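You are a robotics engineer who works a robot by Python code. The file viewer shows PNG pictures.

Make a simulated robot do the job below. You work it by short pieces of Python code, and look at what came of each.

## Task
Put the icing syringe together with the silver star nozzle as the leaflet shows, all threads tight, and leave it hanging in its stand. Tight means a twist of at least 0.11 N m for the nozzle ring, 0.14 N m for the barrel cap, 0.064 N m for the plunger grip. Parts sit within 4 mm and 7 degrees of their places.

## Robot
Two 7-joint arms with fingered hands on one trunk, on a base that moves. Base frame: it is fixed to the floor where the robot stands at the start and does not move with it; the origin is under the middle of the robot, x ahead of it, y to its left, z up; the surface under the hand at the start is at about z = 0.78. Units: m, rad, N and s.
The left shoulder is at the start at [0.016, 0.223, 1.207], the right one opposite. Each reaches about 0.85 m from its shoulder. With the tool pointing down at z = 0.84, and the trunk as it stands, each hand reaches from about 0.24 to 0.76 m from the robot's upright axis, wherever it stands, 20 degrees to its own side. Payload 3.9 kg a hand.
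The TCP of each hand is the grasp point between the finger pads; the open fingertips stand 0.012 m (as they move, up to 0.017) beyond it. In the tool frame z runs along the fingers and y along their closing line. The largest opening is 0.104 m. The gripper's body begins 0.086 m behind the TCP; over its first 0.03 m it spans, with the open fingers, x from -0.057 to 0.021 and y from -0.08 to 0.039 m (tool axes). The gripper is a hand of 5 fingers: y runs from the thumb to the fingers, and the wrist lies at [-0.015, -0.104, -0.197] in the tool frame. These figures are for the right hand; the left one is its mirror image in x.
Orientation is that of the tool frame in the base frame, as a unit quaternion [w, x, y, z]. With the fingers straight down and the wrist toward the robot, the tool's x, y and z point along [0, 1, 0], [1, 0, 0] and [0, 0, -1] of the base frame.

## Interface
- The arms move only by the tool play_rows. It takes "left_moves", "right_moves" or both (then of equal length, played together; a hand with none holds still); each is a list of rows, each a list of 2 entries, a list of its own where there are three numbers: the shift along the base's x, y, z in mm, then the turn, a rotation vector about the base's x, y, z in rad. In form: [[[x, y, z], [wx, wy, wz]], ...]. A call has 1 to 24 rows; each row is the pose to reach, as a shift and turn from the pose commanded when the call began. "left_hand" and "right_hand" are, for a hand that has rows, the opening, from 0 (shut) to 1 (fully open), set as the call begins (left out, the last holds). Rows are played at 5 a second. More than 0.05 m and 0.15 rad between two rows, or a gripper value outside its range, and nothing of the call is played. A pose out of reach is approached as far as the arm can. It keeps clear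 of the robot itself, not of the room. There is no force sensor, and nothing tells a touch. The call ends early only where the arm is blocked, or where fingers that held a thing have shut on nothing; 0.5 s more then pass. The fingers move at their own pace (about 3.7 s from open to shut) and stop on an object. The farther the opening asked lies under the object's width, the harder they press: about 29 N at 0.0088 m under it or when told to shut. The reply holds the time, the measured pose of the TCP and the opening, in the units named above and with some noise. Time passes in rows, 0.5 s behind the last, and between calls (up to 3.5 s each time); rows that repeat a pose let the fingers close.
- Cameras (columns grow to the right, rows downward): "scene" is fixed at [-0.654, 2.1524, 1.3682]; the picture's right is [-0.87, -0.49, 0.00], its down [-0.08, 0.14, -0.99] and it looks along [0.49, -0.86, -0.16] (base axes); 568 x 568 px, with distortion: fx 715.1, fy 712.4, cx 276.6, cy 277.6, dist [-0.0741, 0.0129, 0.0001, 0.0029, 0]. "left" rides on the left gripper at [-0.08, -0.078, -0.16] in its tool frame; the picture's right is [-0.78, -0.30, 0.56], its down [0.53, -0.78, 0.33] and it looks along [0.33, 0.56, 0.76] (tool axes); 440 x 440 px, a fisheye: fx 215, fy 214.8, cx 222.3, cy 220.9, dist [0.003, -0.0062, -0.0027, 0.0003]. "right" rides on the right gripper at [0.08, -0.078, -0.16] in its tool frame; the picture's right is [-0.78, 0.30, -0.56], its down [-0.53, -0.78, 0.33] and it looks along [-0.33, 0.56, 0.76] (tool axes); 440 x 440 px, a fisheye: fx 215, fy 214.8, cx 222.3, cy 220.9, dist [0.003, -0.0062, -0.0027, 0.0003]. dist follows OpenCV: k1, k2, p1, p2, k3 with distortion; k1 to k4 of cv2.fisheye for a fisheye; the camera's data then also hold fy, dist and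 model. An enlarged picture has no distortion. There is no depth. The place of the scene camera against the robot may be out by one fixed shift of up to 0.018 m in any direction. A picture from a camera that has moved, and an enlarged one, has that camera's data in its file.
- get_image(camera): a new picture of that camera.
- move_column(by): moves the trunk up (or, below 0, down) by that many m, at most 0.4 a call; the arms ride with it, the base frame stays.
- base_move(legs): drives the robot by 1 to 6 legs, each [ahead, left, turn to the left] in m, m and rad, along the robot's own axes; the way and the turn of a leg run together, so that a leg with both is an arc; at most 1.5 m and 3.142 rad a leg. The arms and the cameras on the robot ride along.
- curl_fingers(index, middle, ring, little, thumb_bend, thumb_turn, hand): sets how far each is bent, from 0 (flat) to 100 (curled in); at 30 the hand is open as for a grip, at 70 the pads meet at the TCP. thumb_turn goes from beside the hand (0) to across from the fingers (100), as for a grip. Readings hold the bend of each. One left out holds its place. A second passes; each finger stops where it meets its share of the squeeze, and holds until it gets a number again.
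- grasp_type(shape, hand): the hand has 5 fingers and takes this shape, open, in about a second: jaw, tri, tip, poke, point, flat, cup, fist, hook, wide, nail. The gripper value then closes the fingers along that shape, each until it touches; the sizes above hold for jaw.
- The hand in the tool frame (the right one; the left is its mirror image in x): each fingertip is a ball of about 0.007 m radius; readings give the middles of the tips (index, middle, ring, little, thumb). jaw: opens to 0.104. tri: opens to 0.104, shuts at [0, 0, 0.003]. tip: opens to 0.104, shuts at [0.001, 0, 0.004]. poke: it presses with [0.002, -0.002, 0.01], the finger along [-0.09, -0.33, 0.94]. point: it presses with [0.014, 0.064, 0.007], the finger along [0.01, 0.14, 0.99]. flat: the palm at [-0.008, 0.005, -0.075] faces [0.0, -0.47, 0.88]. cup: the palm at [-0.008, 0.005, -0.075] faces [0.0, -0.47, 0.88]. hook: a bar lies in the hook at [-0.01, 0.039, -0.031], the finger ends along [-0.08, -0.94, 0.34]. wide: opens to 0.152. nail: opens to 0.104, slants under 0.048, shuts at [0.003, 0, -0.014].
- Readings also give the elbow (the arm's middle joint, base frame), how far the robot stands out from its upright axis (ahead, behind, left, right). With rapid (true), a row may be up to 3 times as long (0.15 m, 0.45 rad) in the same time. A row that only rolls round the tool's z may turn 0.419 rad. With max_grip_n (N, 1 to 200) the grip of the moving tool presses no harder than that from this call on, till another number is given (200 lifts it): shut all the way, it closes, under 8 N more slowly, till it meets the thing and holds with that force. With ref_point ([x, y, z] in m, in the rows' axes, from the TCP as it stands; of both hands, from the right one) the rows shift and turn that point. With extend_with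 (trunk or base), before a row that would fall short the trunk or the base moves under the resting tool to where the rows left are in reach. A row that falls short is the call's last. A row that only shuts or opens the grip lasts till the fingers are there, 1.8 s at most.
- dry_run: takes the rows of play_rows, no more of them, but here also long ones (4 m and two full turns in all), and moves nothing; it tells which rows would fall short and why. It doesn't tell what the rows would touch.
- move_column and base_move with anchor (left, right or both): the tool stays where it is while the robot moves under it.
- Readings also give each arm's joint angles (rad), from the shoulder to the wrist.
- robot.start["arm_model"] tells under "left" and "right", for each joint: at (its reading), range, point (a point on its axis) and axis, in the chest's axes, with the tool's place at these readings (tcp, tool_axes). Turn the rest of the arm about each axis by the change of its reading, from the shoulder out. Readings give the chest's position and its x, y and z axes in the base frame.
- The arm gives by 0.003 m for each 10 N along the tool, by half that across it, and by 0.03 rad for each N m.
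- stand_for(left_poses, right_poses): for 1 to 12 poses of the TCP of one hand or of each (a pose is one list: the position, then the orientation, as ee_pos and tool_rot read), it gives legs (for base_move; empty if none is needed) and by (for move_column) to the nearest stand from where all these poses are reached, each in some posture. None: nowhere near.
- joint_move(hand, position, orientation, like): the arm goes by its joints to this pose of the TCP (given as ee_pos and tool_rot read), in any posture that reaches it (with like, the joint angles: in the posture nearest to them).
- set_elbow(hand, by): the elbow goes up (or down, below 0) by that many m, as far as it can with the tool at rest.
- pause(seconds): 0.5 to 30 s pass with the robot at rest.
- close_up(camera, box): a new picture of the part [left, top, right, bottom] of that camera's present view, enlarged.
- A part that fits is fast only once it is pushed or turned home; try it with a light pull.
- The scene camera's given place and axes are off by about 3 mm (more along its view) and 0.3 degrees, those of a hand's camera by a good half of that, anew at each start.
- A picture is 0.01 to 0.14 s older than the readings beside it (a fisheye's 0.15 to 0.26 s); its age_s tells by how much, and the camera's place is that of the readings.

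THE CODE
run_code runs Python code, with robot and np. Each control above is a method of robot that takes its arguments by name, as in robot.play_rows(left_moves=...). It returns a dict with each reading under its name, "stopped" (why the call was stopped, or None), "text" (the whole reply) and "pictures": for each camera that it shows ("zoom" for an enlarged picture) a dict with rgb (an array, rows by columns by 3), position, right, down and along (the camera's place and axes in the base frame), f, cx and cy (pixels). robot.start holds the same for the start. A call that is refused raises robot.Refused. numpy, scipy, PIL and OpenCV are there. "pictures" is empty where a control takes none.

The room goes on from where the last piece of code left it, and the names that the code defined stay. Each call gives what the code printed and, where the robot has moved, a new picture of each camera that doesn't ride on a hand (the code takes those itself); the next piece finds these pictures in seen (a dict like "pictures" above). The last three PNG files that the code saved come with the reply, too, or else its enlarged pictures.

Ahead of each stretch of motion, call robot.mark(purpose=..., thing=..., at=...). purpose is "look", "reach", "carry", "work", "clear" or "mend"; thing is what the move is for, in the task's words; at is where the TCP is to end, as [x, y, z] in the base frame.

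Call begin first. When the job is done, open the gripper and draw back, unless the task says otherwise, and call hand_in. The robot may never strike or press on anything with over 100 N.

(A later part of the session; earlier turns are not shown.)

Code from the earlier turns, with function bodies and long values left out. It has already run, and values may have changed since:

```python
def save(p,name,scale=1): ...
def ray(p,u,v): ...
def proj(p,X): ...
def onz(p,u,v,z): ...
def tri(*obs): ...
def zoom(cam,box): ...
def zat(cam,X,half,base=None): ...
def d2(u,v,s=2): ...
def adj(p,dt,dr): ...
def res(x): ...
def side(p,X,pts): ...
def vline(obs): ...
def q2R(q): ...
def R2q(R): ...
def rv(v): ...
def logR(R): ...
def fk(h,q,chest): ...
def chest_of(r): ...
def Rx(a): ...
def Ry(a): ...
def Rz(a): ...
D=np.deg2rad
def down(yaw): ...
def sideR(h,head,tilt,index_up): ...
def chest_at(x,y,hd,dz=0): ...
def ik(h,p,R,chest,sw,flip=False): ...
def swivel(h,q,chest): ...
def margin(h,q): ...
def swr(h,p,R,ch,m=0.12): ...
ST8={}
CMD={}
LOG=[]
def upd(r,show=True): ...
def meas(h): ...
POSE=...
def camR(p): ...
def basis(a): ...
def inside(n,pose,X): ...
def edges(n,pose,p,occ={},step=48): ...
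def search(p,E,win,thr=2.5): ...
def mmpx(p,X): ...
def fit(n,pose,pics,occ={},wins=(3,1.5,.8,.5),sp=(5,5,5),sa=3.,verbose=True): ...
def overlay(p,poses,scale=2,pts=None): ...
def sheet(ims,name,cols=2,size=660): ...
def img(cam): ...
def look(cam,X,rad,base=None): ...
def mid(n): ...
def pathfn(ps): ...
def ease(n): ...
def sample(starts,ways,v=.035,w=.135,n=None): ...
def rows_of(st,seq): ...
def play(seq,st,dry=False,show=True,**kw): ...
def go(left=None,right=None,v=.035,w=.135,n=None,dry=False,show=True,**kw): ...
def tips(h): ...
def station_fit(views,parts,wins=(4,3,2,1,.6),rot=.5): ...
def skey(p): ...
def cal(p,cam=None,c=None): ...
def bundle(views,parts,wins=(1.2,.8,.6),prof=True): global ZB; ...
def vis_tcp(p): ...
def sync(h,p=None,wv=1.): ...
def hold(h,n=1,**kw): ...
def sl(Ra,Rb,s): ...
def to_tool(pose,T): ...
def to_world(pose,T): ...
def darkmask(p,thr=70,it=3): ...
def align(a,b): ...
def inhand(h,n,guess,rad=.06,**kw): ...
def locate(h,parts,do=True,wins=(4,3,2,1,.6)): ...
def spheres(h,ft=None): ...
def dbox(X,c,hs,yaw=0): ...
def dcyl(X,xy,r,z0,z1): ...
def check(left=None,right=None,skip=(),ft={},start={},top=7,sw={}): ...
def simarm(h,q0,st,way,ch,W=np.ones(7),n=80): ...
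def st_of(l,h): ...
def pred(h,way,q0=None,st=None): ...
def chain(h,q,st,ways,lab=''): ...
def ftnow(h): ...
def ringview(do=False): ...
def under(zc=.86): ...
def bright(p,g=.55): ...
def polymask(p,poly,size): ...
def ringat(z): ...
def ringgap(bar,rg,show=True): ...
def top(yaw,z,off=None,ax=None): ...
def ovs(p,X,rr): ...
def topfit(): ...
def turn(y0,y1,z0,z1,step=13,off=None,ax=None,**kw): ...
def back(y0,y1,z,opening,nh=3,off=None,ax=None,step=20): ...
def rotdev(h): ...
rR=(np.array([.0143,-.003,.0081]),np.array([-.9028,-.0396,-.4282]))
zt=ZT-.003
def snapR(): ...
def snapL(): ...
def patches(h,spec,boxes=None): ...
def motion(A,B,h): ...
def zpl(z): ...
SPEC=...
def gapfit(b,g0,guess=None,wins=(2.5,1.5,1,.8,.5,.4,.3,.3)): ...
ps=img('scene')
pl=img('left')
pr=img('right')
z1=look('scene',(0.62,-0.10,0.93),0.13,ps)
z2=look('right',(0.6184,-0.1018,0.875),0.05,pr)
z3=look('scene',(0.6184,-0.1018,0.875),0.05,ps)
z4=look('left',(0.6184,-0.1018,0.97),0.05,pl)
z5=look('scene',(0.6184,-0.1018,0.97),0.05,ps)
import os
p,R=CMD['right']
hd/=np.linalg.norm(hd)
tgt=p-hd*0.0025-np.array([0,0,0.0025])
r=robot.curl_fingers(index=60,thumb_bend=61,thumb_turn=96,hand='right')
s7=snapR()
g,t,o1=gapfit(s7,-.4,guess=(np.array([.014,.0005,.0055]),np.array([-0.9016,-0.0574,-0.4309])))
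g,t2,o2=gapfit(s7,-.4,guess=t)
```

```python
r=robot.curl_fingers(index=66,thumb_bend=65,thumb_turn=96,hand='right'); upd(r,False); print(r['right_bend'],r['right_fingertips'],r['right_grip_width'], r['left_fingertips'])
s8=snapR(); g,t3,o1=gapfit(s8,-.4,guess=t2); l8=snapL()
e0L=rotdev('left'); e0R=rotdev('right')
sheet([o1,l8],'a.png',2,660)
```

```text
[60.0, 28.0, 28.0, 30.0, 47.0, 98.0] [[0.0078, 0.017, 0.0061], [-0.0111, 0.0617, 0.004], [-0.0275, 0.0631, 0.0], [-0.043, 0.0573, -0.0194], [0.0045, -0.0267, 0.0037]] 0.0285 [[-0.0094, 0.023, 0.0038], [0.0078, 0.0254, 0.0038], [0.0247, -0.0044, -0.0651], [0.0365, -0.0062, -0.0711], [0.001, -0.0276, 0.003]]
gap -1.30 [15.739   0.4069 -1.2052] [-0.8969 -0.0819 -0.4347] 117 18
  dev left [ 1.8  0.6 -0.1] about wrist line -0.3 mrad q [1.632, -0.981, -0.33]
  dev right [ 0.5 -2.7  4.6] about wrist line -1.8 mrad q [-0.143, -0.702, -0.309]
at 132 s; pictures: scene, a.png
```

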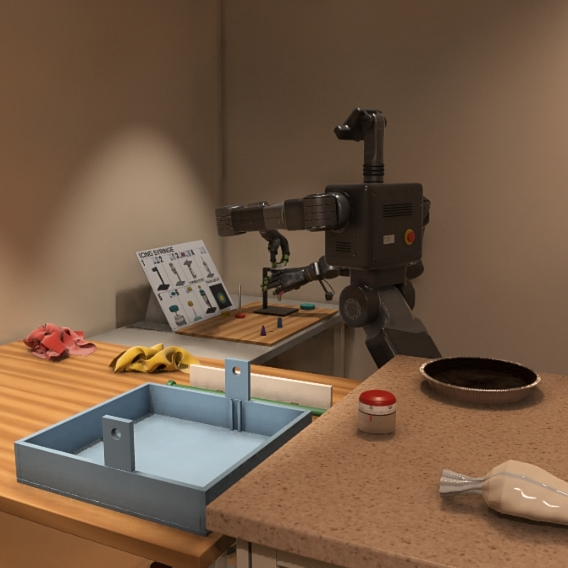

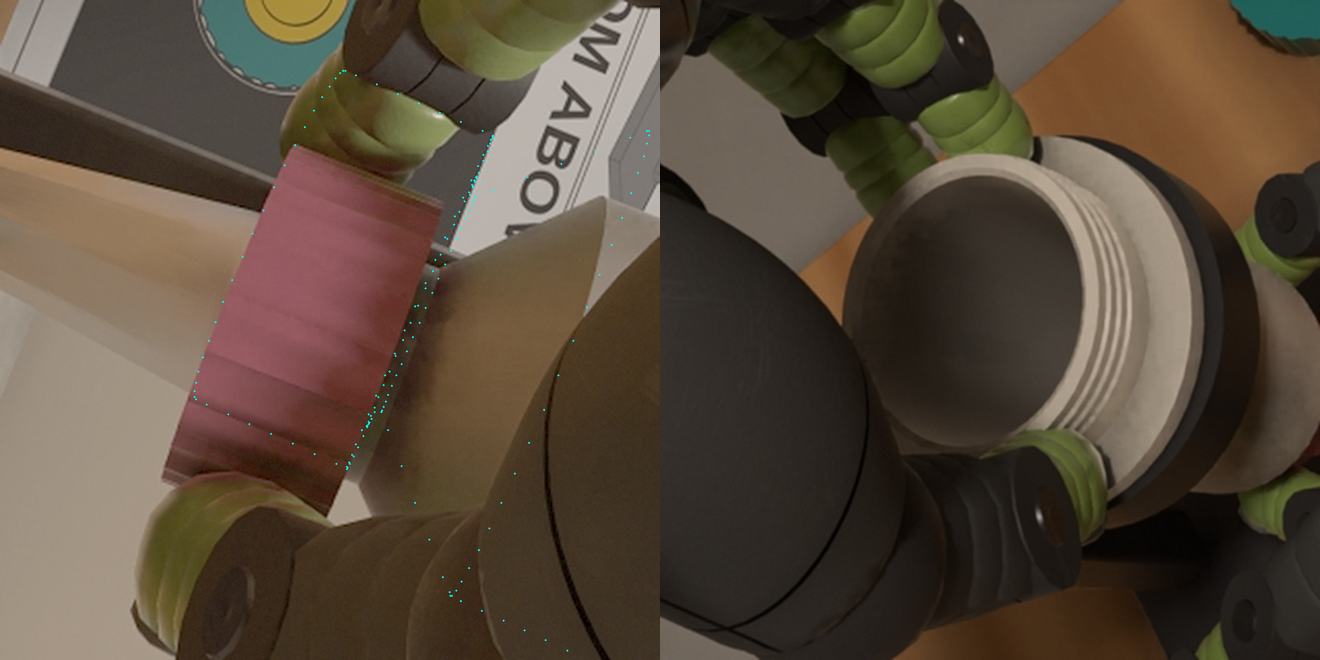

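```python
g,t3,o1=gapfit(s8,-.4,guess=(np.array([.0145,-.0042,.0045]),np.array([-0.9016,-0.0374,-0.4309])))
g,t3,o1=gapfit(s8,-.4,guess=t3)
sheet([o1,look('scene',(0.6184,-0.1018,0.875),0.05)],'a.png',2,660)
for L in LOG[-40:]:
    print(L['t'],L['right_grip_width'],L['right_fingertips'][0],L['right_fingertips'][4],L['left_grip_width'],L['left_joint angles'][6])
```

```text
gap -0.36 [14.2272 -5.0965  5.5626] [-0.9156 -0.0119 -0.402 ] 125 57
gap -0.36 [14.242  -5.1081  5.5243] [-0.9155 -0.0119 -0.402 ] 125 55
58.1 0.0993 [0.0074, 0.0548, 0.0048] [0.0013, -0.0593, 0.0021] 0.0589 1.717
58.8 0.0937 [0.0074, 0.0548, 0.0048] [0.0015, -0.0526, 0.0035] 0.0589 1.717
60.2 0.0598 [0.0055, 0.0359, 0.004] [0.0102, -0.0382, 0.0042] 0.0589 1.717
61.5 0.0512 [0.006, 0.0324, 0.0034] [0.005, -0.033, 0.004] 0.0589 1.717
63.1 0.0512 [0.006, 0.0324, 0.0034] [0.0045, -0.033, 0.0033] 0.0589 1.717
63.8 0.0512 [0.006, 0.0324, 0.0034] [0.0045, -0.033, 0.0033] 0.0589 1.717
65.1 0.0263 [0.0096, 0.0321, 0.0063] [0.0018, -0.0087, 0.0038] 0.0589 1.717
66.5 0.062 [0.0093, 0.0306, 0.0067] [0.0025, -0.047, 0.0036] 0.0589 1.717
68.2 0.0593 [0.0099, 0.0291, 0.0058] [0.0027, -0.0459, 0.0037] 0.0589 1.717
69.1 0.0448 [0.0063, 0.0289, 0.0035] [0.0066, -0.0298, 0.0029] 0.0589 1.717
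69.6 0.0443 [0.0063, 0.0289, 0.0035] [0.0051, -0.03, 0.003] 0.0589 1.717
70.9 0.0288 [0.0045, 0.0192, 0.0035] [0.0068, -0.0253, 0.0042] 0.0589 1.717
73.5 0.0287 [0.0059, 0.0178, 0.0035] [0.0068, -0.0253, 0.0042] 0.0589 1.717
76.4 0.0287 [0.0059, 0.0178, 0.0035] [0.0068, -0.0253, 0.0042] 0.0589 1.719
78.7 0.0287 [0.0059, 0.0178, 0.0035] [0.0068, -0.0253, 0.0042] 0.0589 1.719
80.4 0.0287 [0.0059, 0.0178, 0.0035] [0.0068, -0.0253, 0.0042] 0.0559 2.14
81.8 0.0287 [0.0059, 0.0178, 0.0035] [0.0068, -0.0253, 0.0042] 0.0377 2.138
85.4 0.0287 [0.0066, 0.0186, 0.0036] [0.0068, -0.0253, 0.0042] 0.0378 -1.497
89.4 0.0287 [0.0066, 0.0186, 0.0036] [0.0068, -0.0253, 0.0042] 0.0553 2.157
91.2 0.0287 [0.0066, 0.0186, 0.0036] [0.0068, -0.0253, 0.0042] 0.0375 2.154
94.7 0.0287 [0.0066, 0.0186, 0.0036] [0.0068, -0.0253, 0.0042] 0.0372 -1.499
98.8 0.0287 [0.0066, 0.0186, 0.0036] [0.0068, -0.0253, 0.0042] 0.0545 2.171
99.7 0.0288 [0.0054, 0.0164, 0.0052] [0.0036, -0.026, 0.0041] 0.0545 2.168
101.3 0.0288 [0.0047, 0.0166, 0.004] [0.0033, -0.0266, 0.0045] 0.0381 2.168
104.8 0.0288 [0.0047, 0.0166, 0.004] [0.0043, -0.0256, 0.0032] 0.0369 -1.494
108.9 0.0287 [0.0047, 0.0166, 0.004] [0.0026, -0.0261, 0.0034] 0.0555 2.149
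110.5 0.0287 [0.0047, 0.0166, 0.004] [0.0026, -0.0261, 0.0034] 0.0365 2.145
114.7 0.0287 [0.0047, 0.0168, 0.0053] [0.004, -0.0259, 0.0042] 0.0367 -1.494
118.2 0.0287 [0.0044, 0.0166, 0.004] [0.0028, -0.0257, 0.005] 0.0553 1.613
119.8 0.0288 [0.0044, 0.0166, 0.004] [0.0028, -0.0257, 0.005] 0.0352 1.611
121.6 0.0287 [0.0051, 0.0178, 0.0056] [0.0039, -0.0263, 0.0037] 0.0351 1.033
122.9 0.0288 [0.0052, 0.0172, 0.0049] [0.0026, -0.0268, 0.0047] 0.0355 0.412
123.6 0.0277 [0.0084, 0.014, 0.0037] [0.0072, -0.0283, 0.0042] 0.0355 0.415
124.6 0.0276 [0.0067, 0.0144, 0.0053] [0.0041, -0.0292, 0.0038] 0.0352 0.417
125.5 0.0277 [0.0061, 0.0125, 0.0035] [0.0048, -0.03, 0.0029] 0.0351 0.415
127.4 0.0258 [0.0057, 0.0126, 0.0045] [0.0035, -0.0268, 0.0029] 0.0356 -0.33
128.4 0.0451 [0.006, 0.0276, 0.0046] [0.0062, -0.0309, 0.0029] 0.0356 -0.328
128.9 0.0455 [0.0061, 0.0288, 0.0032] [0.0063, -0.0309, 0.0026] 0.0356 -0.328
130.1 0.0273 [0.0053, 0.0211, 0.0032] [0.0068, -0.0211, 0.0032] 0.0355 -0.328
131.8 0.0285 [0.0078, 0.017, 0.0061] [0.0045, -0.0267, 0.0037] 0.036 -0.33
at 132 s; pictures: a.png
```

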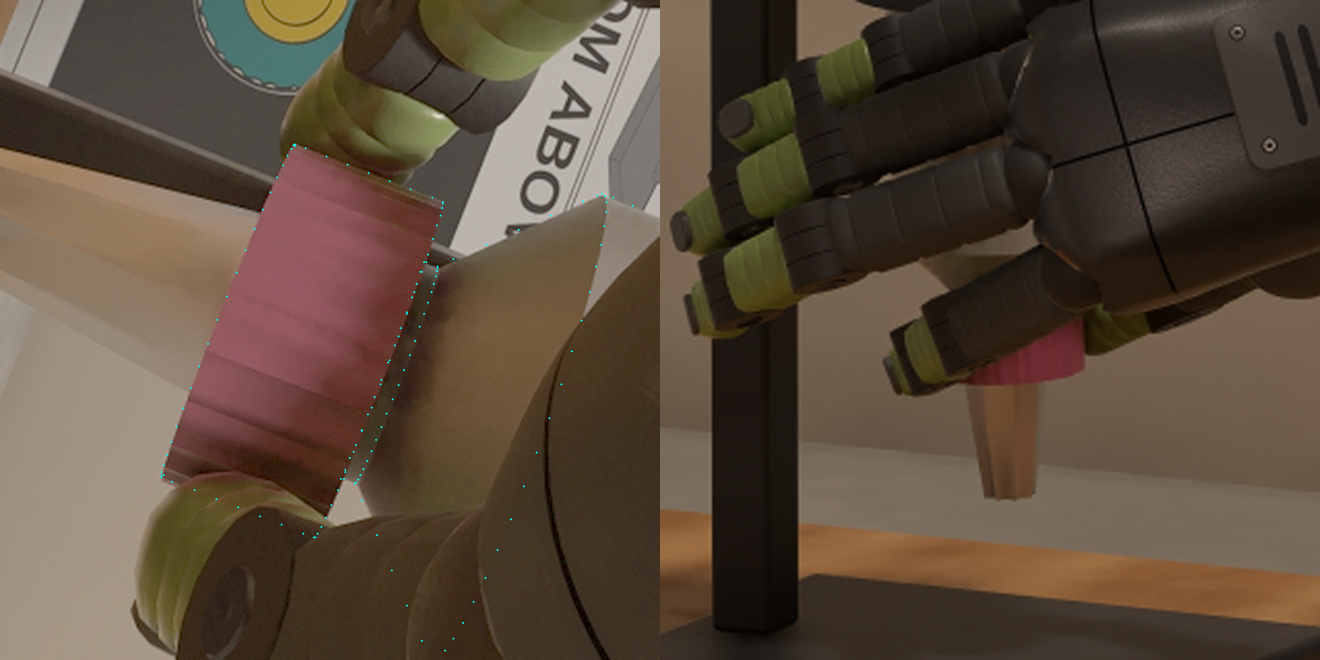

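```python
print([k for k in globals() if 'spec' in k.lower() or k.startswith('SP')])
b0=img('right'); zb0=zoom('right',[150,60,330,240])
robot.mark(purpose='work',thing='nozzle ring',at=[float(x) for x in top(-115,zt-0.0003)[0]])
turn(-95,-115,zt-0.0003,zt-0.0003,step=7)
print(ST8['right_grip_width'],ST8['right_fingertips'],ST8['left_fingertips'])
s9=snapR(); g,t4,o1=gapfit(s9,-.4,guess=t3); l9=snapL(); zb1=zoom('right',[150,60,330,240])
e1L=rotdev('left'); e1R=rotdev('right')
sheet([s8,o1,l8,l9],'a.png',2,660)
```

```text
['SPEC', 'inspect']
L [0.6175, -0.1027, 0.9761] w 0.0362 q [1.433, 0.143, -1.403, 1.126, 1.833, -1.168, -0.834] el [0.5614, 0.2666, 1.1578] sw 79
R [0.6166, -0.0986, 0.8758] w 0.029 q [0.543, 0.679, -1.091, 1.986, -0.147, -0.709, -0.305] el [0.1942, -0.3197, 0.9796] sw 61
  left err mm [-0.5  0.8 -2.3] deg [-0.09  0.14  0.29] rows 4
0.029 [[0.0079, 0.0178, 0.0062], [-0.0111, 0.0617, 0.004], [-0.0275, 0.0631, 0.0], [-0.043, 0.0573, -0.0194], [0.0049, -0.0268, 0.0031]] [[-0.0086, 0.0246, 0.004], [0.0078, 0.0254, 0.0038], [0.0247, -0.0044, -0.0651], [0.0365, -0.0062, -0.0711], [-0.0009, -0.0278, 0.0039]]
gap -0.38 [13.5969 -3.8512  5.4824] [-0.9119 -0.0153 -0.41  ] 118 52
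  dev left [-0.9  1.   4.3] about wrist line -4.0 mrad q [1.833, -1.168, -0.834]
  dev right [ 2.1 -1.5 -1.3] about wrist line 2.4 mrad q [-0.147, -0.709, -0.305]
at 133 s; pictures: scene, a.png
```

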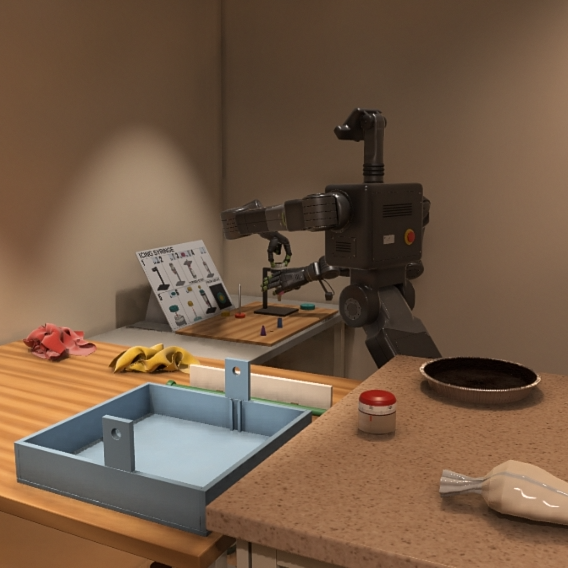

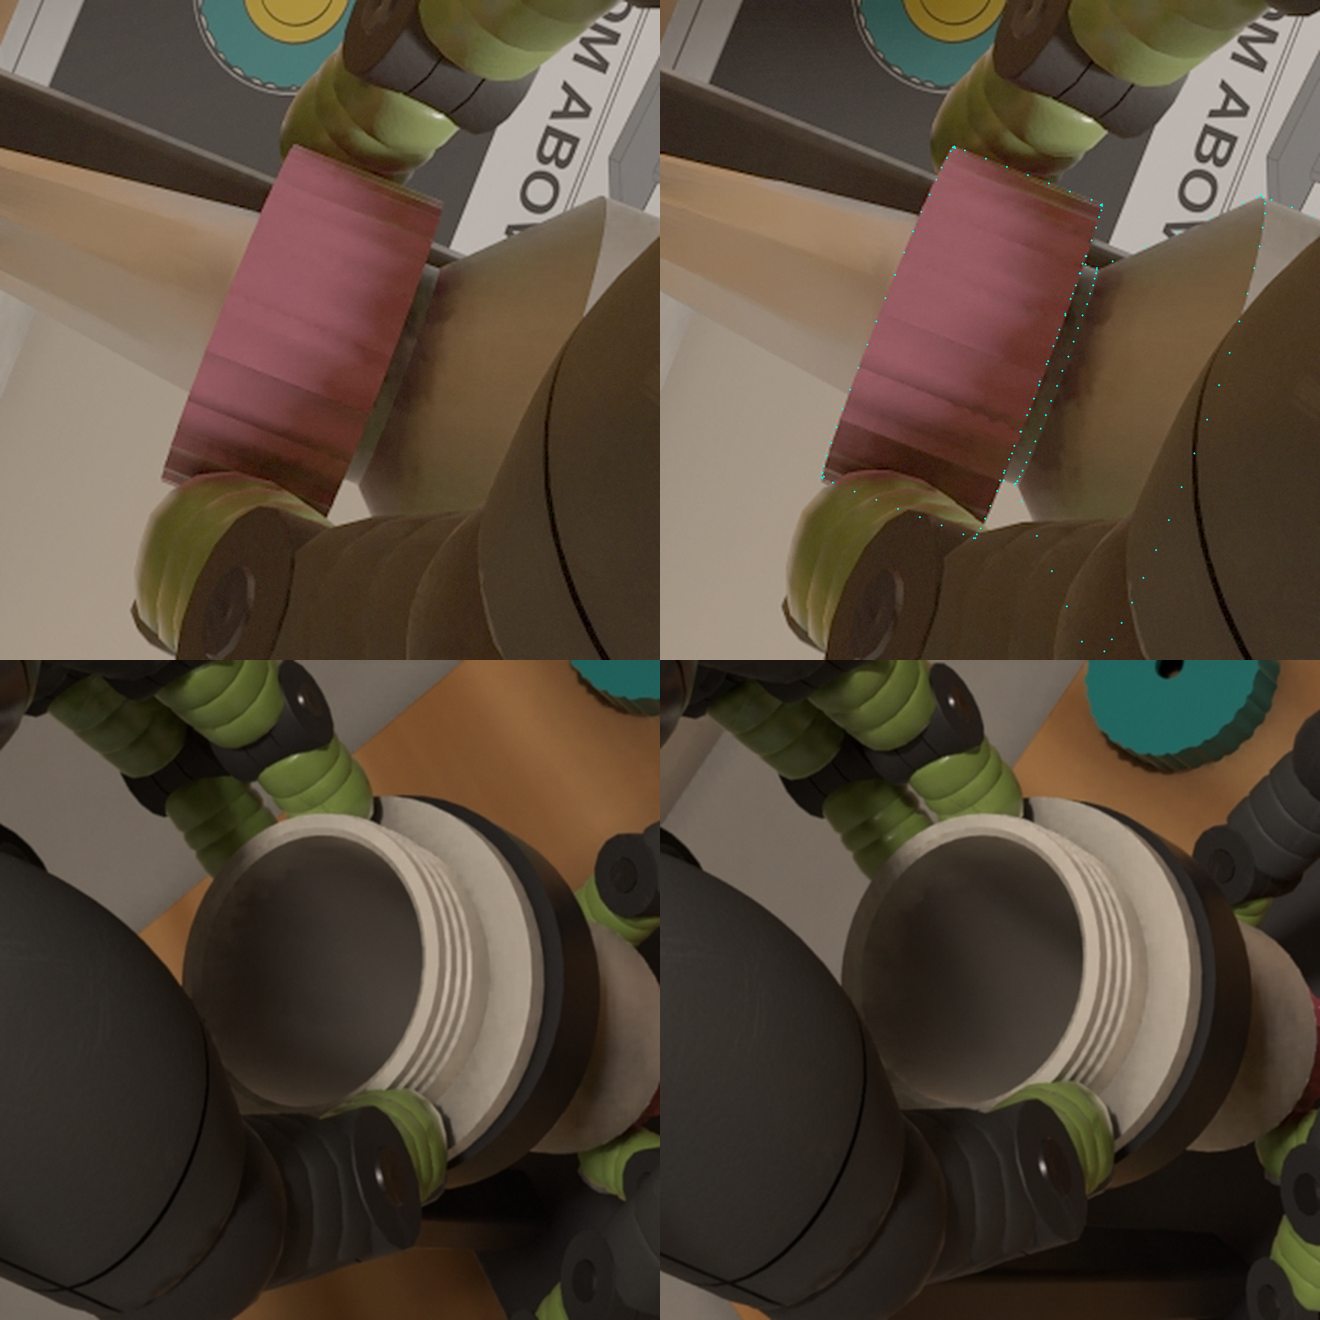

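```python
print([(L['t'],L['right_shape']) for i,L in enumerate(LOG) if i==0 or LOG[i-1].get('right_shape')!=L.get('right_shape')])
POSE['barrel']=(np.array([0.6182,-0.1018,0.9787]),np.array([0,0,-1.]))
PL=POSE['plunger'][0]; CP=POSE['cap'][0]
pL,RL=CMD['left']; pR,RR=CMD['right']
wayL=[(pL+[0,0,.035],down(-112)),(np.array([.65,-.04,1.03]),down(-85)),(np.array([PL[0]-.005,PL[1]-.01,1.0]),down(-52)),(np.array([PL[0],PL[1],.95]),down(-45))]
u=np.array([np.cos(D(-20)),np.sin(D(-20)),0])
for yaw in (-15,0,15,30):
    Rc=down(yaw)
    wayR=[(pR-u*.04+[0,0,-.004],RR),(pR-u*.085+[0,0,-.004],sl(RR,Rc,.08)),(np.array([.525,-.13,.872]),sl(RR,Rc,.5)),(np.array([CP[0]-.005,CP[1]+.01,.865]),sl(RR,Rc,.95)),(np.array([CP[0],CP[1],.845]),Rc)]
    print('yaw',yaw); q=pred('right',wayR)
    w2=[(np.array([CP[0],CP[1],.808]),Rc),(np.array([CP[0],CP[1],1.0]),Rc),(np.array([.6184,-.1018,1.05]),Rc)]
    print(' carry'); pred('right',w2,q,wayR[-1])
    check(left=wayL,right=wayR,skip=('barrel','neck'),top=9)
pred('left',wayL)
```

```text
[(0.0, 'jaw'), (4.1, 'tri'), (56.7, 'tip'), (58.1, 'fingers')]
yaw -15
   [ 0.4   0.7  -1.08  2.14 -0.27 -0.82 -0.25] [ 0.159 -0.313  0.966] sw 56 m 0.37
   [ 0.29  0.65 -1.02  2.23 -0.32 -0.98 -0.14] [ 0.141 -0.294  0.948] sw 48 m 0.28
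   [ 0.25  0.62 -0.92  2.25 -0.25 -1.09 -0.01] [ 0.136 -0.286  0.942] sw 45 m 0.26
   [ 0.23  0.61 -0.8   2.26 -0.14 -1.18  0.11] [ 0.133 -0.284  0.94 ] sw 44 m 0.25
   [ 0.24  0.59 -0.68  2.24 -0.02 -1.28  0.22] [ 0.138 -0.28   0.938] sw 42 m 0.28
   [ 0.27  0.56 -0.55  2.17  0.13 -1.36  0.32] [ 0.15  -0.276  0.936] sw 40 m 0.34
   [ 0.31  0.51 -0.44  2.07  0.25 -1.43  0.41] [ 0.167 -0.27   0.935] sw 37 m 0.45
   [ 0.32  0.48 -0.37  1.94  0.3  -1.43  0.47] [ 0.173 -0.263  0.932] sw 35 m 0.57
 carry
   [ 0.27  0.47 -0.39  1.88  0.27 -1.32  0.46] [ 0.161 -0.256  0.925] sw 35 m 0.64
   [ 0.3   0.48 -0.38  1.92  0.29 -1.39  0.47] [ 0.169 -0.261  0.93 ] sw 35 m 0.59
   [ 0.4   0.49 -0.35  2.02  0.36 -1.57  0.47] [ 0.194 -0.271  0.943] sw 34 m 0.44
   [ 0.55  0.48 -0.32  2.07  0.43 -1.77  0.48] [ 0.23  -0.28   0.963] sw 33 m 0.24
   [ 0.65  0.47 -0.3   2.09  0.48 -1.88  0.48] [ 0.256 -0.285  0.981] sw 32 m 0.12
   [ 0.75  0.41 -0.35  2.07  0.46 -1.95  0.51] [ 0.285 -0.275  0.993] sw 31 m 0.05
   [ 0.85  0.3  -0.45  2.    0.4  -2.    0.57] [ 0.325 -0.248  1.007] sw 30 m 0.00
   [ 0.92  0.18 -0.55  1.9   0.33 -2.01  0.63] [ 0.355 -0.215  1.02 ] sw 31 m -0.00
L sring 6 (tip4 @0.01); R sring 9 (mid3 @0.49); R wall 13 (elbow @0.93); L sarm 19 (tip4 @0.01); R cap 22 (tip0 @1.00); L plunger 28 (tip0 @1.00); R post 36 (tip0 @0.01); L post 36 (tip4 @0.01); B  37 (tip4/knuckle @0.01)
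yaw 0
   [ 0.41  0.7  -1.08  2.13 -0.26 -0.8  -0.26] [ 0.163 -0.315  0.969] sw 57 m 0.38
   [ 0.32  0.67 -1.04  2.23 -0.27 -0.95 -0.18] [ 0.146 -0.302  0.955] sw 51 m 0.28
   [ 0.3   0.67 -0.95  2.26 -0.16 -1.05 -0.06] [ 0.142 -0.301  0.954] sw 50 m 0.25
   [ 0.3   0.7  -0.84  2.26 -0.01 -1.12  0.05] [ 0.139 -0.308  0.96 ] sw 51 m 0.25
   [ 0.31  0.71 -0.73  2.23  0.16 -1.18  0.15] [ 0.142 -0.313  0.964] sw 51 m 0.28
   [ 0.35  0.71 -0.63  2.16  0.34 -1.23  0.24] [ 0.15  -0.317  0.969] sw 51 m 0.36
   [ 0.39  0.69 -0.54  2.04  0.5  -1.27  0.3 ] [ 0.162 -0.318  0.972] sw 50 m 0.47
   [ 0.4   0.67 -0.49  1.91  0.58 -1.25  0.33] [ 0.167 -0.314  0.969] sw 48 m 0.61
 carry
   [ 0.35  0.65 -0.52  1.84  0.54 -1.15  0.31] [ 0.159 -0.305  0.96 ] sw 49 m 0.67
   [ 0.38  0.66 -0.5   1.89  0.57 -1.22  0.33] [ 0.164 -0.311  0.966] sw 48 m 0.63
   [ 0.47  0.69 -0.47  1.98  0.65 -1.38  0.36] [ 0.182 -0.323  0.982] sw 48 m 0.53
   [ 0.61  0.69 -0.43  2.04  0.74 -1.55  0.39] [ 0.209 -0.333  1.003] sw 46 m 0.46
   [ 0.71  0.68 -0.42  2.05  0.8  -1.66  0.4 ] [ 0.23  -0.337  1.02 ] sw 44 m 0.35
   [ 0.81  0.62 -0.46  2.04  0.79 -1.73  0.44] [ 0.26  -0.328  1.028] sw 43 m 0.27
   [ 0.92  0.49 -0.55  1.98  0.73 -1.8   0.51] [ 0.305 -0.301  1.038] sw 42 m 0.21
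   [ 1.    0.35 -0.65  1.9   0.65 -1.82  0.57] [ 0.342 -0.267  1.046] sw 41 m 0.19
L sring 6 (tip4 @0.01); R sring 9 (mid3 @0.53); R wall 10 (elbow @0.93); L sarm 19 (tip4 @0.01); R cap 22 (tip0 @1.00); L plunger 28 (tip0 @1.00); R post 36 (tip0 @0.01); L post 36 (tip4 @0.01); B  37 (tip4/knuckle @0.01)
yaw 15
   [ 0.43  0.7  -1.09  2.12 -0.24 -0.79 -0.27] [ 0.165 -0.316  0.971] sw 58 m 0.39
   [ 0.35  0.7  -1.06  2.23 -0.24 -0.93 -0.21] [ 0.149 -0.309  0.962] sw 53 m 0.28
   [ 0.35  0.71 -0.98  2.26 -0.08 -1.01 -0.12] [ 0.148 -0.315  0.967] sw 54 m 0.25
   [ 0.37  0.77 -0.89  2.26  0.12 -1.05 -0.02] [ 0.146 -0.329  0.98 ] sw 57 m 0.26
   [ 0.4   0.81 -0.8   2.22  0.33 -1.07  0.06] [ 0.147 -0.34   0.992] sw 59 m 0.29
   [ 0.45  0.83 -0.73  2.12  0.55 -1.09  0.1 ] [ 0.154 -0.348  1.004] sw 60 m 0.39
   [ 0.5   0.83 -0.67  1.99  0.76 -1.11  0.12] [ 0.164 -0.352  1.011] sw 60 m 0.53
   [ 0.51  0.81 -0.65  1.84  0.87 -1.08  0.11] [ 0.169 -0.349  1.008] sw 60 m 0.67
 carry
   [ 0.47  0.78 -0.67  1.77  0.83 -1.    0.08] [ 0.165 -0.34   0.996] sw 60 m 0.74
   [ 0.5   0.8  -0.66  1.82  0.85 -1.06  0.1 ] [ 0.168 -0.346  1.004] sw 60 m 0.69
   [ 0.59  0.83 -0.62  1.91  0.93 -1.2   0.15] [ 0.179 -0.358  1.023] sw 59 m 0.60
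   [ 0.72  0.85 -0.58  1.97  1.02 -1.35  0.19] [ 0.197 -0.367  1.045] sw 57 m 0.55
   [ 0.81  0.84 -0.56  1.98  1.07 -1.44  0.21] [ 0.213 -0.371  1.06 ] sw 55 m 0.53
   [ 0.9   0.77 -0.59  1.97  1.06 -1.52  0.26] [ 0.241 -0.362  1.066] sw 53 m 0.49
   [ 1.    0.63 -0.67  1.93  1.   -1.59  0.34] [ 0.287 -0.337  1.07 ] sw 51 m 0.42
   [ 1.08  0.49 -0.75  1.86  0.92 -1.62  0.41] [ 0.329 -0.305  1.075] sw 50 m 0.39
L sring 6 (tip4 @0.02); R wall 7 (elbow @0.92); R sring 10 (mid3 @0.55); L sarm 19 (tip4 @0.02); R cap 22 (tip0 @1.00); L plunger 28 (tip0 @1.00); R post 36 (tip0 @0.02); L post 36 (tip4 @0.02); B  37 (tip4/knuckle @0.02)
yaw 30
   [ 0.44  0.71 -1.09  2.11 -0.24 -0.78 -0.28] [ 0.167 -0.317  0.972] sw 58 m 0.40
   [ 0.37  0.71 -1.08  2.23 -0.21 -0.91 -0.23] [ 0.152 -0.314  0.967] sw 55 m 0.29
   [ 0.4   0.75 -1.02  2.26 -0.01 -0.97 -0.17] [ 0.154 -0.326  0.978] sw 58 m 0.26
   [ 0.45  0.83 -0.95  2.25  0.23 -0.98 -0.1 ] [ 0.152 -0.345  0.999] sw 62 m 0.27
   [ 0.5   0.89 -0.89  2.19  0.49 -0.97 -0.07] [ 0.153 -0.36   1.019] sw 66 m 0.32
   [ 0.57  0.92 -0.85  2.07  0.77 -0.96 -0.09] [ 0.16  -0.37   1.035] sw 68 m 0.44
   [ 0.64  0.92 -0.82  1.91  1.03 -0.98 -0.15] [ 0.171 -0.373  1.043] sw 68 m 0.61
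   [ 0.65  0.88 -0.81  1.75  1.16 -0.98 -0.22] [ 0.18  -0.368  1.039] sw 68 m 0.76
 carry
   [ 0.61  0.85 -0.84  1.68  1.14 -0.91 -0.26] [ 0.178 -0.36   1.026] sw 68 m 0.83
   [ 0.64  0.87 -0.82  1.73  1.15 -0.96 -0.23] [ 0.179 -0.366  1.035] sw 68 m 0.78
   [ 0.73  0.91 -0.78  1.82  1.21 -1.08 -0.16] [ 0.185 -0.376  1.055] sw 67 m 0.69
   [ 0.85  0.93 -0.74  1.87  1.28 -1.22 -0.1 ] [ 0.197 -0.384  1.078] sw 64 m 0.64
   [ 0.93  0.93 -0.72  1.89  1.33 -1.31 -0.07] [ 0.208 -0.387  1.092] sw 63 m 0.63
   [ 1.01  0.86 -0.74  1.88  1.31 -1.37 -0.01] [ 0.233 -0.379  1.097] sw 60 m 0.63
   [ 1.1   0.72 -0.79  1.85  1.24 -1.43  0.09] [ 0.278 -0.357  1.099] sw 58 m 0.58
   [ 1.17  0.57 -0.85  1.79  1.17 -1.46  0.17] [ 0.32  -0.327  1.103] sw 57 m 0.55
R wall 4 (elbow @0.92); L sring 6 (tip4 @0.02); R sring 9 (prox3 @0.62); L sarm 19 (tip4 @0.02); R cap 22 (tip0 @1.00); L plunger 28 (tip0 @1.00); R post 36 (tip0 @0.02); L post 36 (tip4 @0.02); B  37 (tip4/knuckle @0.02)
   [ 1.5   0.16 -1.4   1.18  1.83 -1.17 -0.7 ] [0.564 0.273 1.181] sw 80 m 0.57
   [ 1.52  0.26 -1.42  1.31  1.76 -1.09 -0.47] [0.568 0.303 1.19 ] sw 82 m 0.66
   [ 1.55  0.37 -1.45  1.43  1.68 -1.04 -0.27] [0.57  0.339 1.197] sw 84 m 0.77
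   [ 1.57  0.45 -1.49  1.53  1.58 -1.   -0.05] [0.568 0.367 1.204] sw 86 m 0.86
   [ 1.58  0.53 -1.52  1.6   1.46 -0.98  0.17] [0.565 0.392 1.206] sw 88 m 0.91
   [ 1.58  0.58 -1.56  1.66  1.33 -0.97  0.4 ] [0.561 0.409 1.205] sw 90 m 0.85
   [ 1.56  0.61 -1.59  1.7   1.19 -0.99  0.61] [0.559 0.417 1.199] sw 91 m 0.81
   [ 1.49  0.61 -1.62  1.7   1.04 -0.96  0.76] [0.558 0.418 1.178] sw 91 m 0.81
at 133 s; pictures: none, as the robot has not moved
```

```python
A_R=patches('right',SPEC[:3]); 
robot.mark(purpose='clear',thing='nozzle ring',at=[float(x) for x in CMD['right'][0]])
r=robot.curl_fingers(index=48,thumb_bend=46,thumb_turn=96,hand='right'); upd(r,False); print(r['right_bend'],r['right_fingertips'],r['right_grip_width'], r['left_fingertips'])
B_R=patches('right',SPEC[:3],A_R); motion(B_R,A_R,'right')
e2L=rotdev('left'); e2R=rotdev('right')
s10=snapR(); g,t5,o1=gapfit(s10,-.4,guess=(np.array([.014,-.003,.0055]),np.array([-0.9016,-0.0374,-0.4309]))); l10=snapL()
sheet([s9,o1,l9,l10],'a.png',2,660)
Rc=down(-5)
wayR=[(pR-u*.04+[0,0,-.004],RR),(pR-u*.09+[0,0,-.008],sl(RR,Rc,.05)),(np.array([.512,-.125,.864]),sl(RR,Rc,.45)),(np.array([CP[0]-.012,CP[1]+.012,.858]),sl(RR,Rc,.95)),(np.array([CP[0]+.002,CP[1],.845]),Rc)]
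check(left=wayL,right=wayR,top=11)
```

```text
[48.0, 28.0, 28.0, 30.0, 44.0, 96.0] [[0.0056, 0.0346, 0.0046], [-0.0111, 0.0617, 0.004], [-0.0275, 0.0631, 0.0], [-0.043, 0.0573, -0.0194], [0.0061, -0.0386, 0.004]] 0.059 [[-0.0083, 0.0223, 0.0036], [0.0078, 0.0254, 0.0038], [0.0247, -0.0044, -0.0651], [0.0365, -0.0062, -0.0711], [0.0001, -0.0277, 0.0032]]
right n=44 wrist shift mm [-0.13  0.37  0.21] rot mrad [ 0.3  -0.82 -2.3 ] about wrist line 1.28 +- 18.53 -> twist about z -0.093 N m med res 6.71
  dev left [-0.4  3.2  1.6] about wrist line -2.6 mrad q [1.833, -1.171, -0.836]
  dev right [-0.9 -0.2  2.8] about wrist line -2.1 mrad q [-0.143, -0.705, -0.307]
gap -0.34 [13.8363 -3.7046  1.8063] [-0.921  -0.0157 -0.3891] 142 45
L barrel -5 (tip4 @0.01); L sring 6 (tip1 @0.01); R wall 12 (elbow @0.93); R barrel 14 (thumbip @0.01); R sring 16 (knuckle @0.01); R neck 17 (tip0 @0.01); L sarm 18 (tip4 @0.01); R cap 25 (tip0 @1.00); L plunger 27 (tip0 @1.00); R post 34 (tip0 @0.01); L post 36 (tip4 @0.01)
at 134 s; pictures: scene, a.png
```

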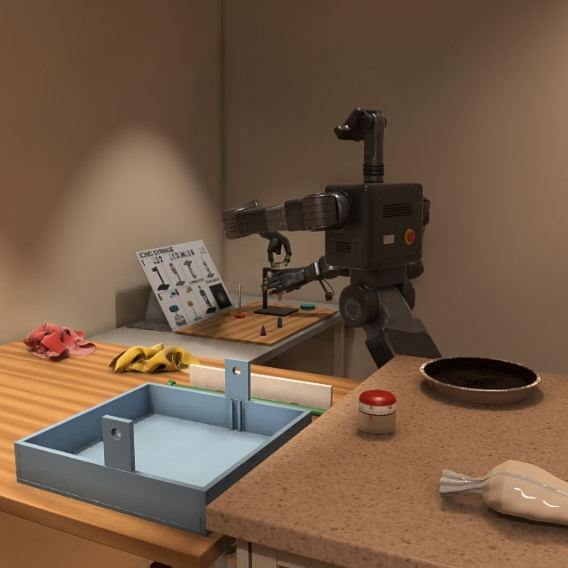

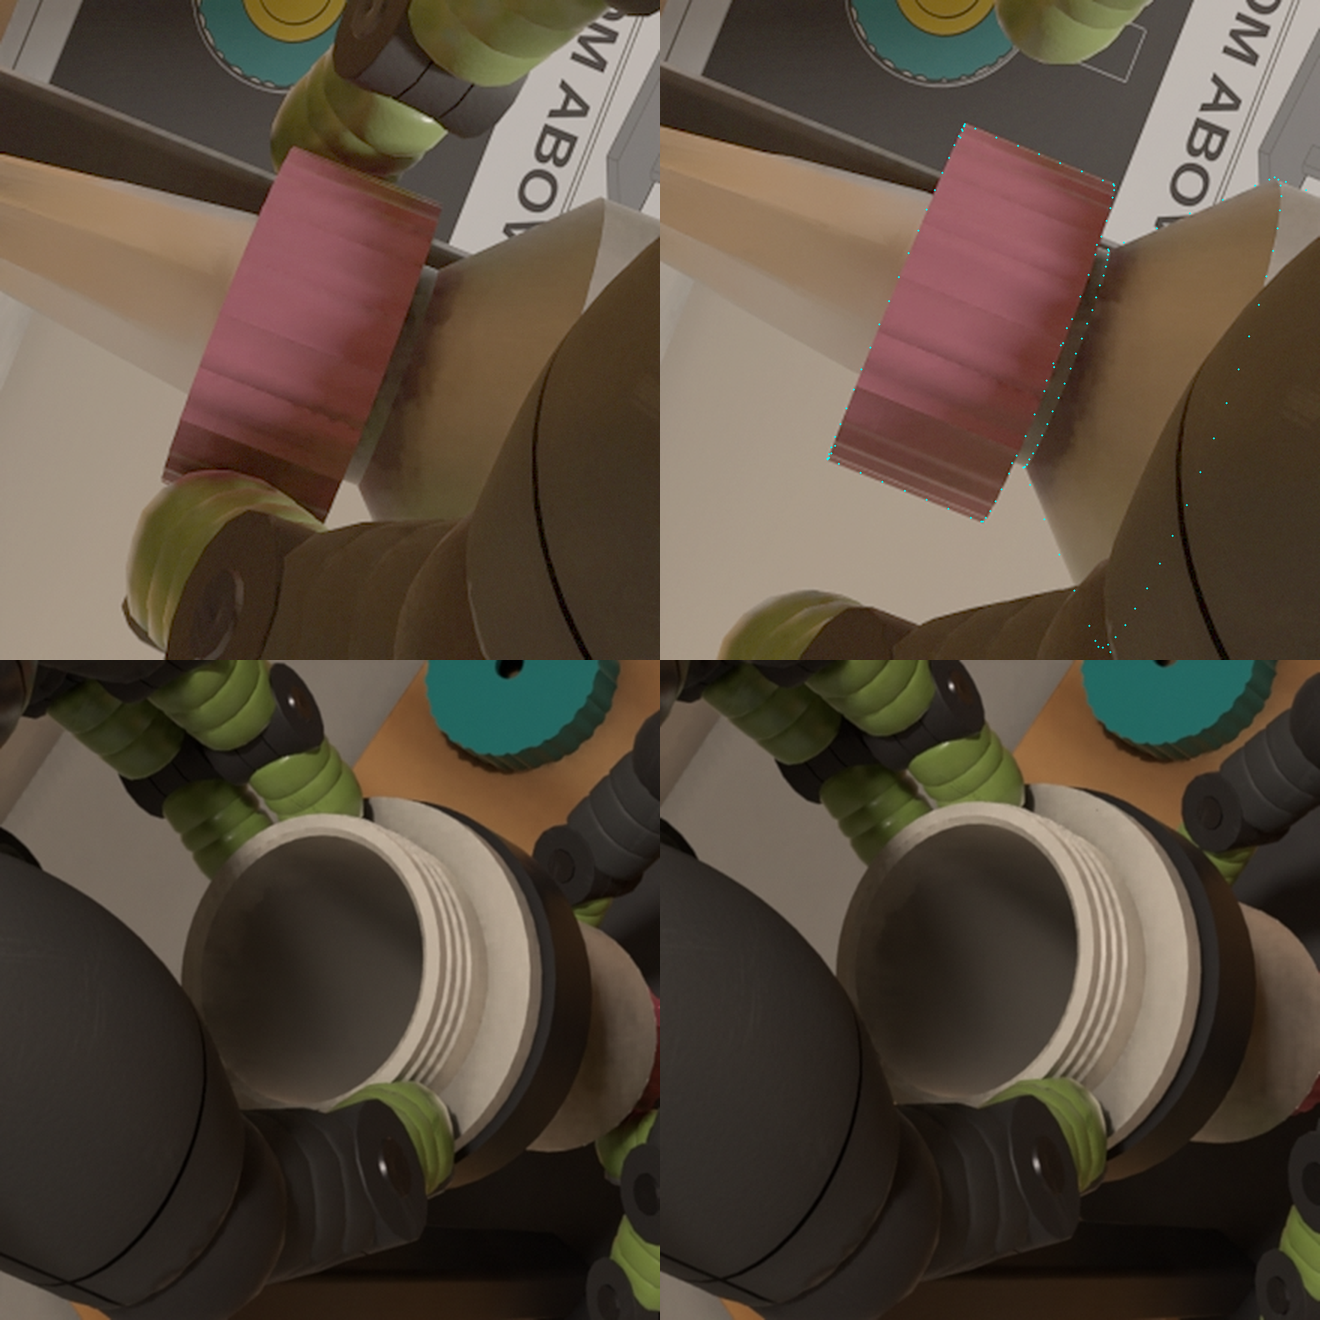

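```python
wayL=[(pL+[0,0,.035],down(-112)),(np.array([.65,-.04,1.025]),down(-82)),(np.array([PL[0]-.005,PL[1]-.01,.995]),down(-48)),(np.array([PL[0],PL[1],.945]),down(-40))]
check(left=wayL,right=wayR,top=11,skip=('wall',))
sq=sample({'left':CMD['left']},{'left':wayL})['left']; sq=[CMD['left']]*3+sq
sr=sample({'right':CMD['right']},{'right':wayR},n=len(sq))['right']; print(len(sq),len(sr))
if len(sr)>len(sq): sq=[CMD['left']]*3+sample({'left':CMD['left']},{'left':wayL},n=len(sr)-3)['left']
d=play({'left':sq,'right':sr},dict(CMD),dry=True)
```

```text
L barrel -5 (tip4 @0.01); L sring 6 (tip1 @0.01); R barrel 14 (thumbip @0.01); R sring 16 (knuckle @0.01); R neck 17 (tip0 @0.01); L sarm 18 (tip4 @0.01); L plunger 23 (tip0 @1.00); R cap 25 (tip0 @1.00); R post 34 (tip0 @0.01); L post 36 (tip4 @0.01); B  38 (tip4/knuckle @0.01)
16 17
17 rows: every row is in reach
left fingertips at the last pose, as now bent (base frame): [[0.709, 0.019, 0.939], [0.721, 0.031, 0.939], [0.71, 0.062, 1.008], [0.716, 0.073, 1.014], [0.675, 0.059, 0.94]]
right fingertips at the last pose, as now bent (base frame): [[0.592, -0.213, 0.839], [0.618, -0.233, 0.84], [0.616, -0.25, 0.844], [0.61, -0.264, 0.863], [0.519, -0.207, 0.84]]
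at 134 s; pictures: scene
```

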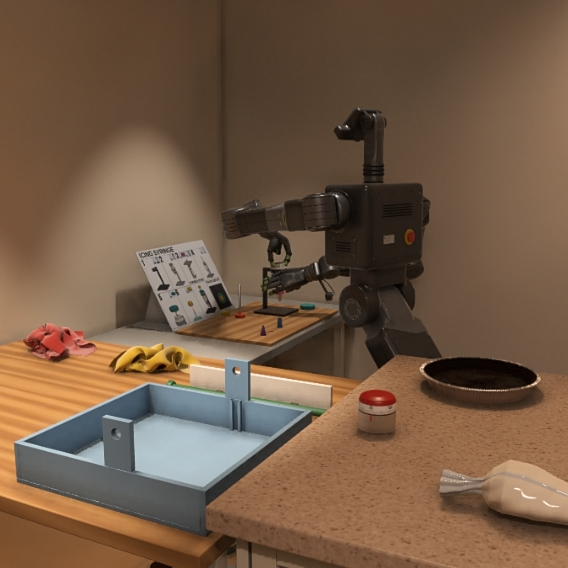

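```python
robot.mark(purpose='reach',thing='plunger',at=[float(PL[0]),float(PL[1]),.9035])
play({'left':sq,'right':sr},dict(CMD),left_hand=.52)
TL,vL=locate('left',['plunger','grip'],do=False)
TR,vR=locate('right',['cap','stand'],do=False)
zs=look('scene',(0.62,-0.10,0.90),0.11)
POSE['barrel']=fit('barrel',POSE['barrel'],[zs],{'stand':POSE['stand']},wins=(2,1,.6),sp=(1,1,5),sa=1)
sheet([overlay(vL[0],{'plunger':POSE['plunger']}),img('left'),overlay(vR[0],{'cap':POSE['cap']}),overlay(zs,{'barrel':POSE['barrel'],'stand':POSE['stand']})],'a.png',2,660)
```

```text
L [0.6978, 0.0402, 0.9435] w 0.0537 q [1.511, 0.592, -1.667, 1.707, 0.997, -0.983, 0.895] el [0.5618, 0.4135, 1.1794] sw 93
R [0.5568, -0.2168, 0.8434] w 0.0608 q [0.372, 0.616, -0.463, 1.922, 0.49, -1.304, 0.401] el [0.1691, -0.3, 0.9544] sw 45
  left err mm [ 0.4 -0.6 -1.5] deg [-0.04  0.36 -0.2 ] rows 17
  right err mm [-1.6 -0.4 -1.6] deg [-0.01 -0.16 -0.19] rows 17
left [0.5855 0.0288 1.1042] world dt [0.8329 0.6401 0.6632] dr [-0.4731 -0.0907 -0.1438] rms 0.5410588678117294
  true-cmd mm [ 0. -1. -1.] deg [ 0.05  0.4  -0.09] true-reading [-0.3 -0.4  0.5]
right [ 0.4874 -0.1292  1.0044] world dt [-0.4512 -0.8972  0.0749] dr [ 0.0757  0.0266 -0.0674] rms 0.6484116194082822
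  true-cmd mm [-2.3 -0.4 -1.2] deg [ 0.03 -0.08 -0.14] true-reading [-0.8 -0.1  0.4]
barrel o [ 0.6182 -0.1017  0.9789] a [ 0.0032 -0.0016 -1.    ] n [312] rms 0.43 d mm [0.0335 0.0979 0.2209]
at 138 s; pictures: scene, a.png
```

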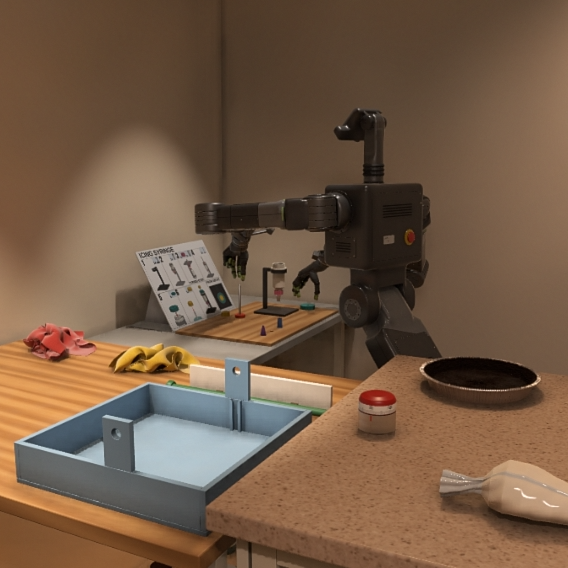

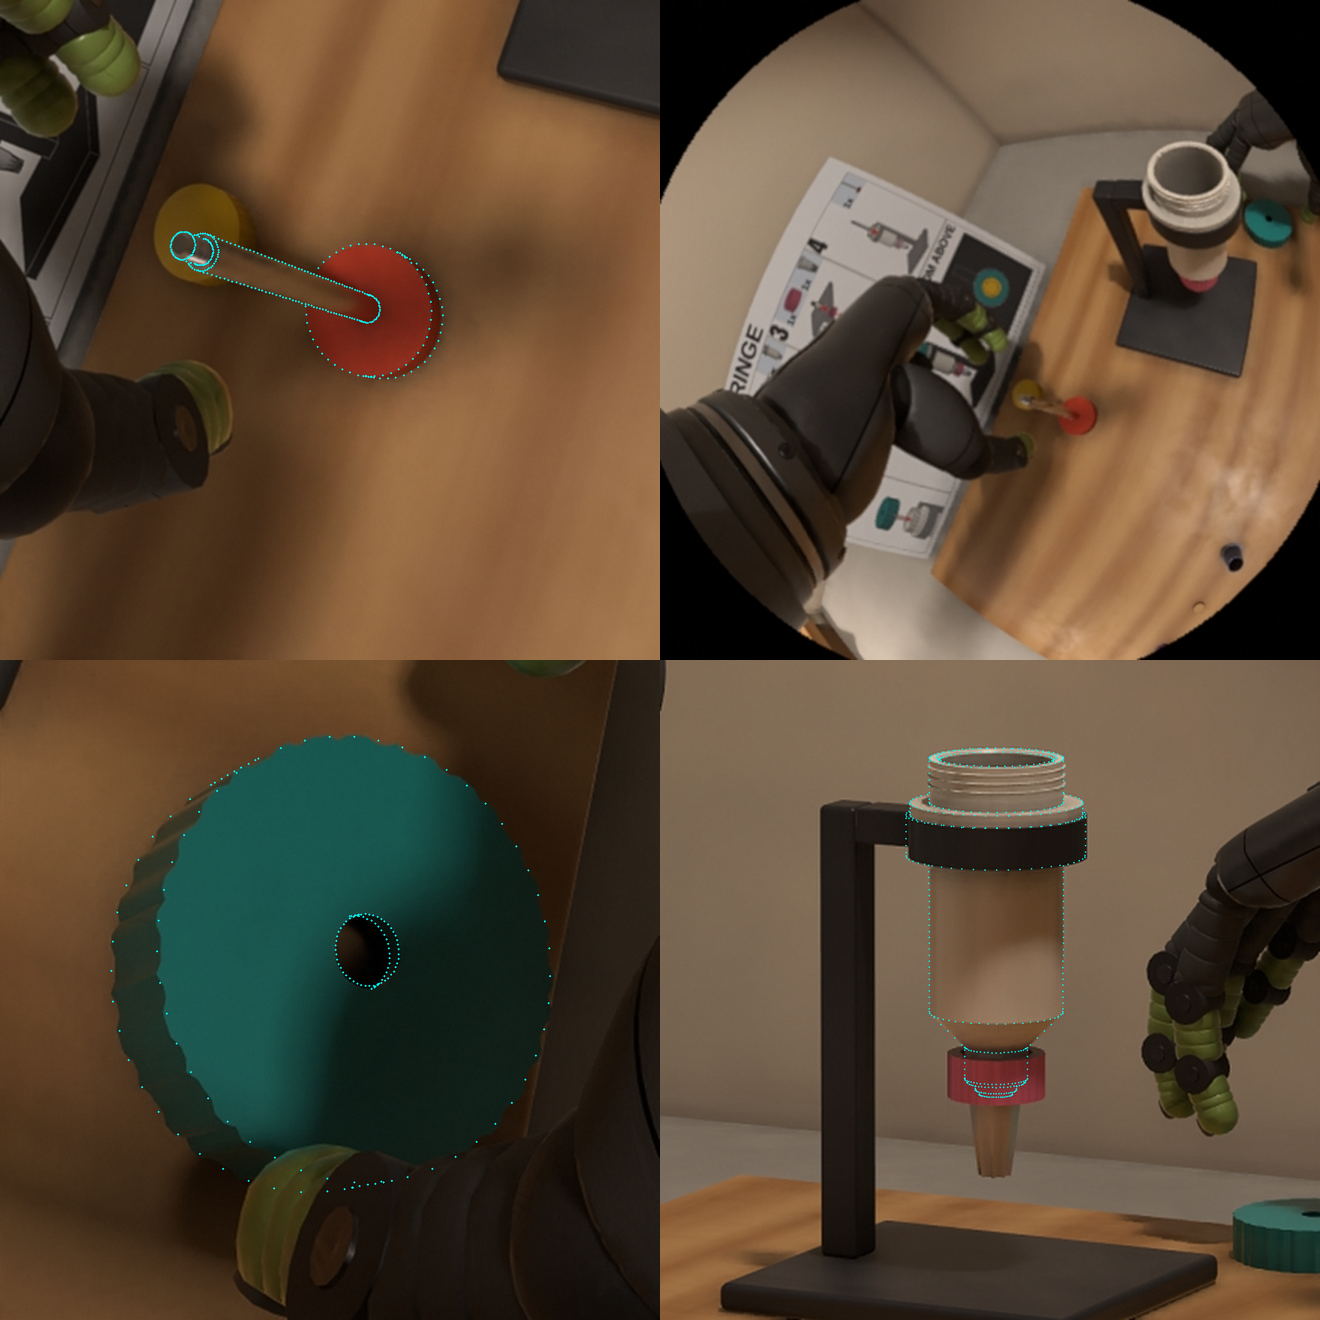

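```python
CMD['left']=(TL[0],CMD['left'][1]); CMD['right']=(TR[0],CMD['right'][1])
z=zoom('scene',[130,232,240,342]); pr=img('right')
sheet([z,pr],'a.png',2,760)
sheet([zoom('left',[95,110,185,200]),zoom('left',[115,305,200,390]),look('right',(0.875,0.0,0.89),0.13),look('right',(0.875,0.12,0.89),0.13)],'b.png',2,660)
```

```text
at 138 s; pictures: a.png, b.png
```

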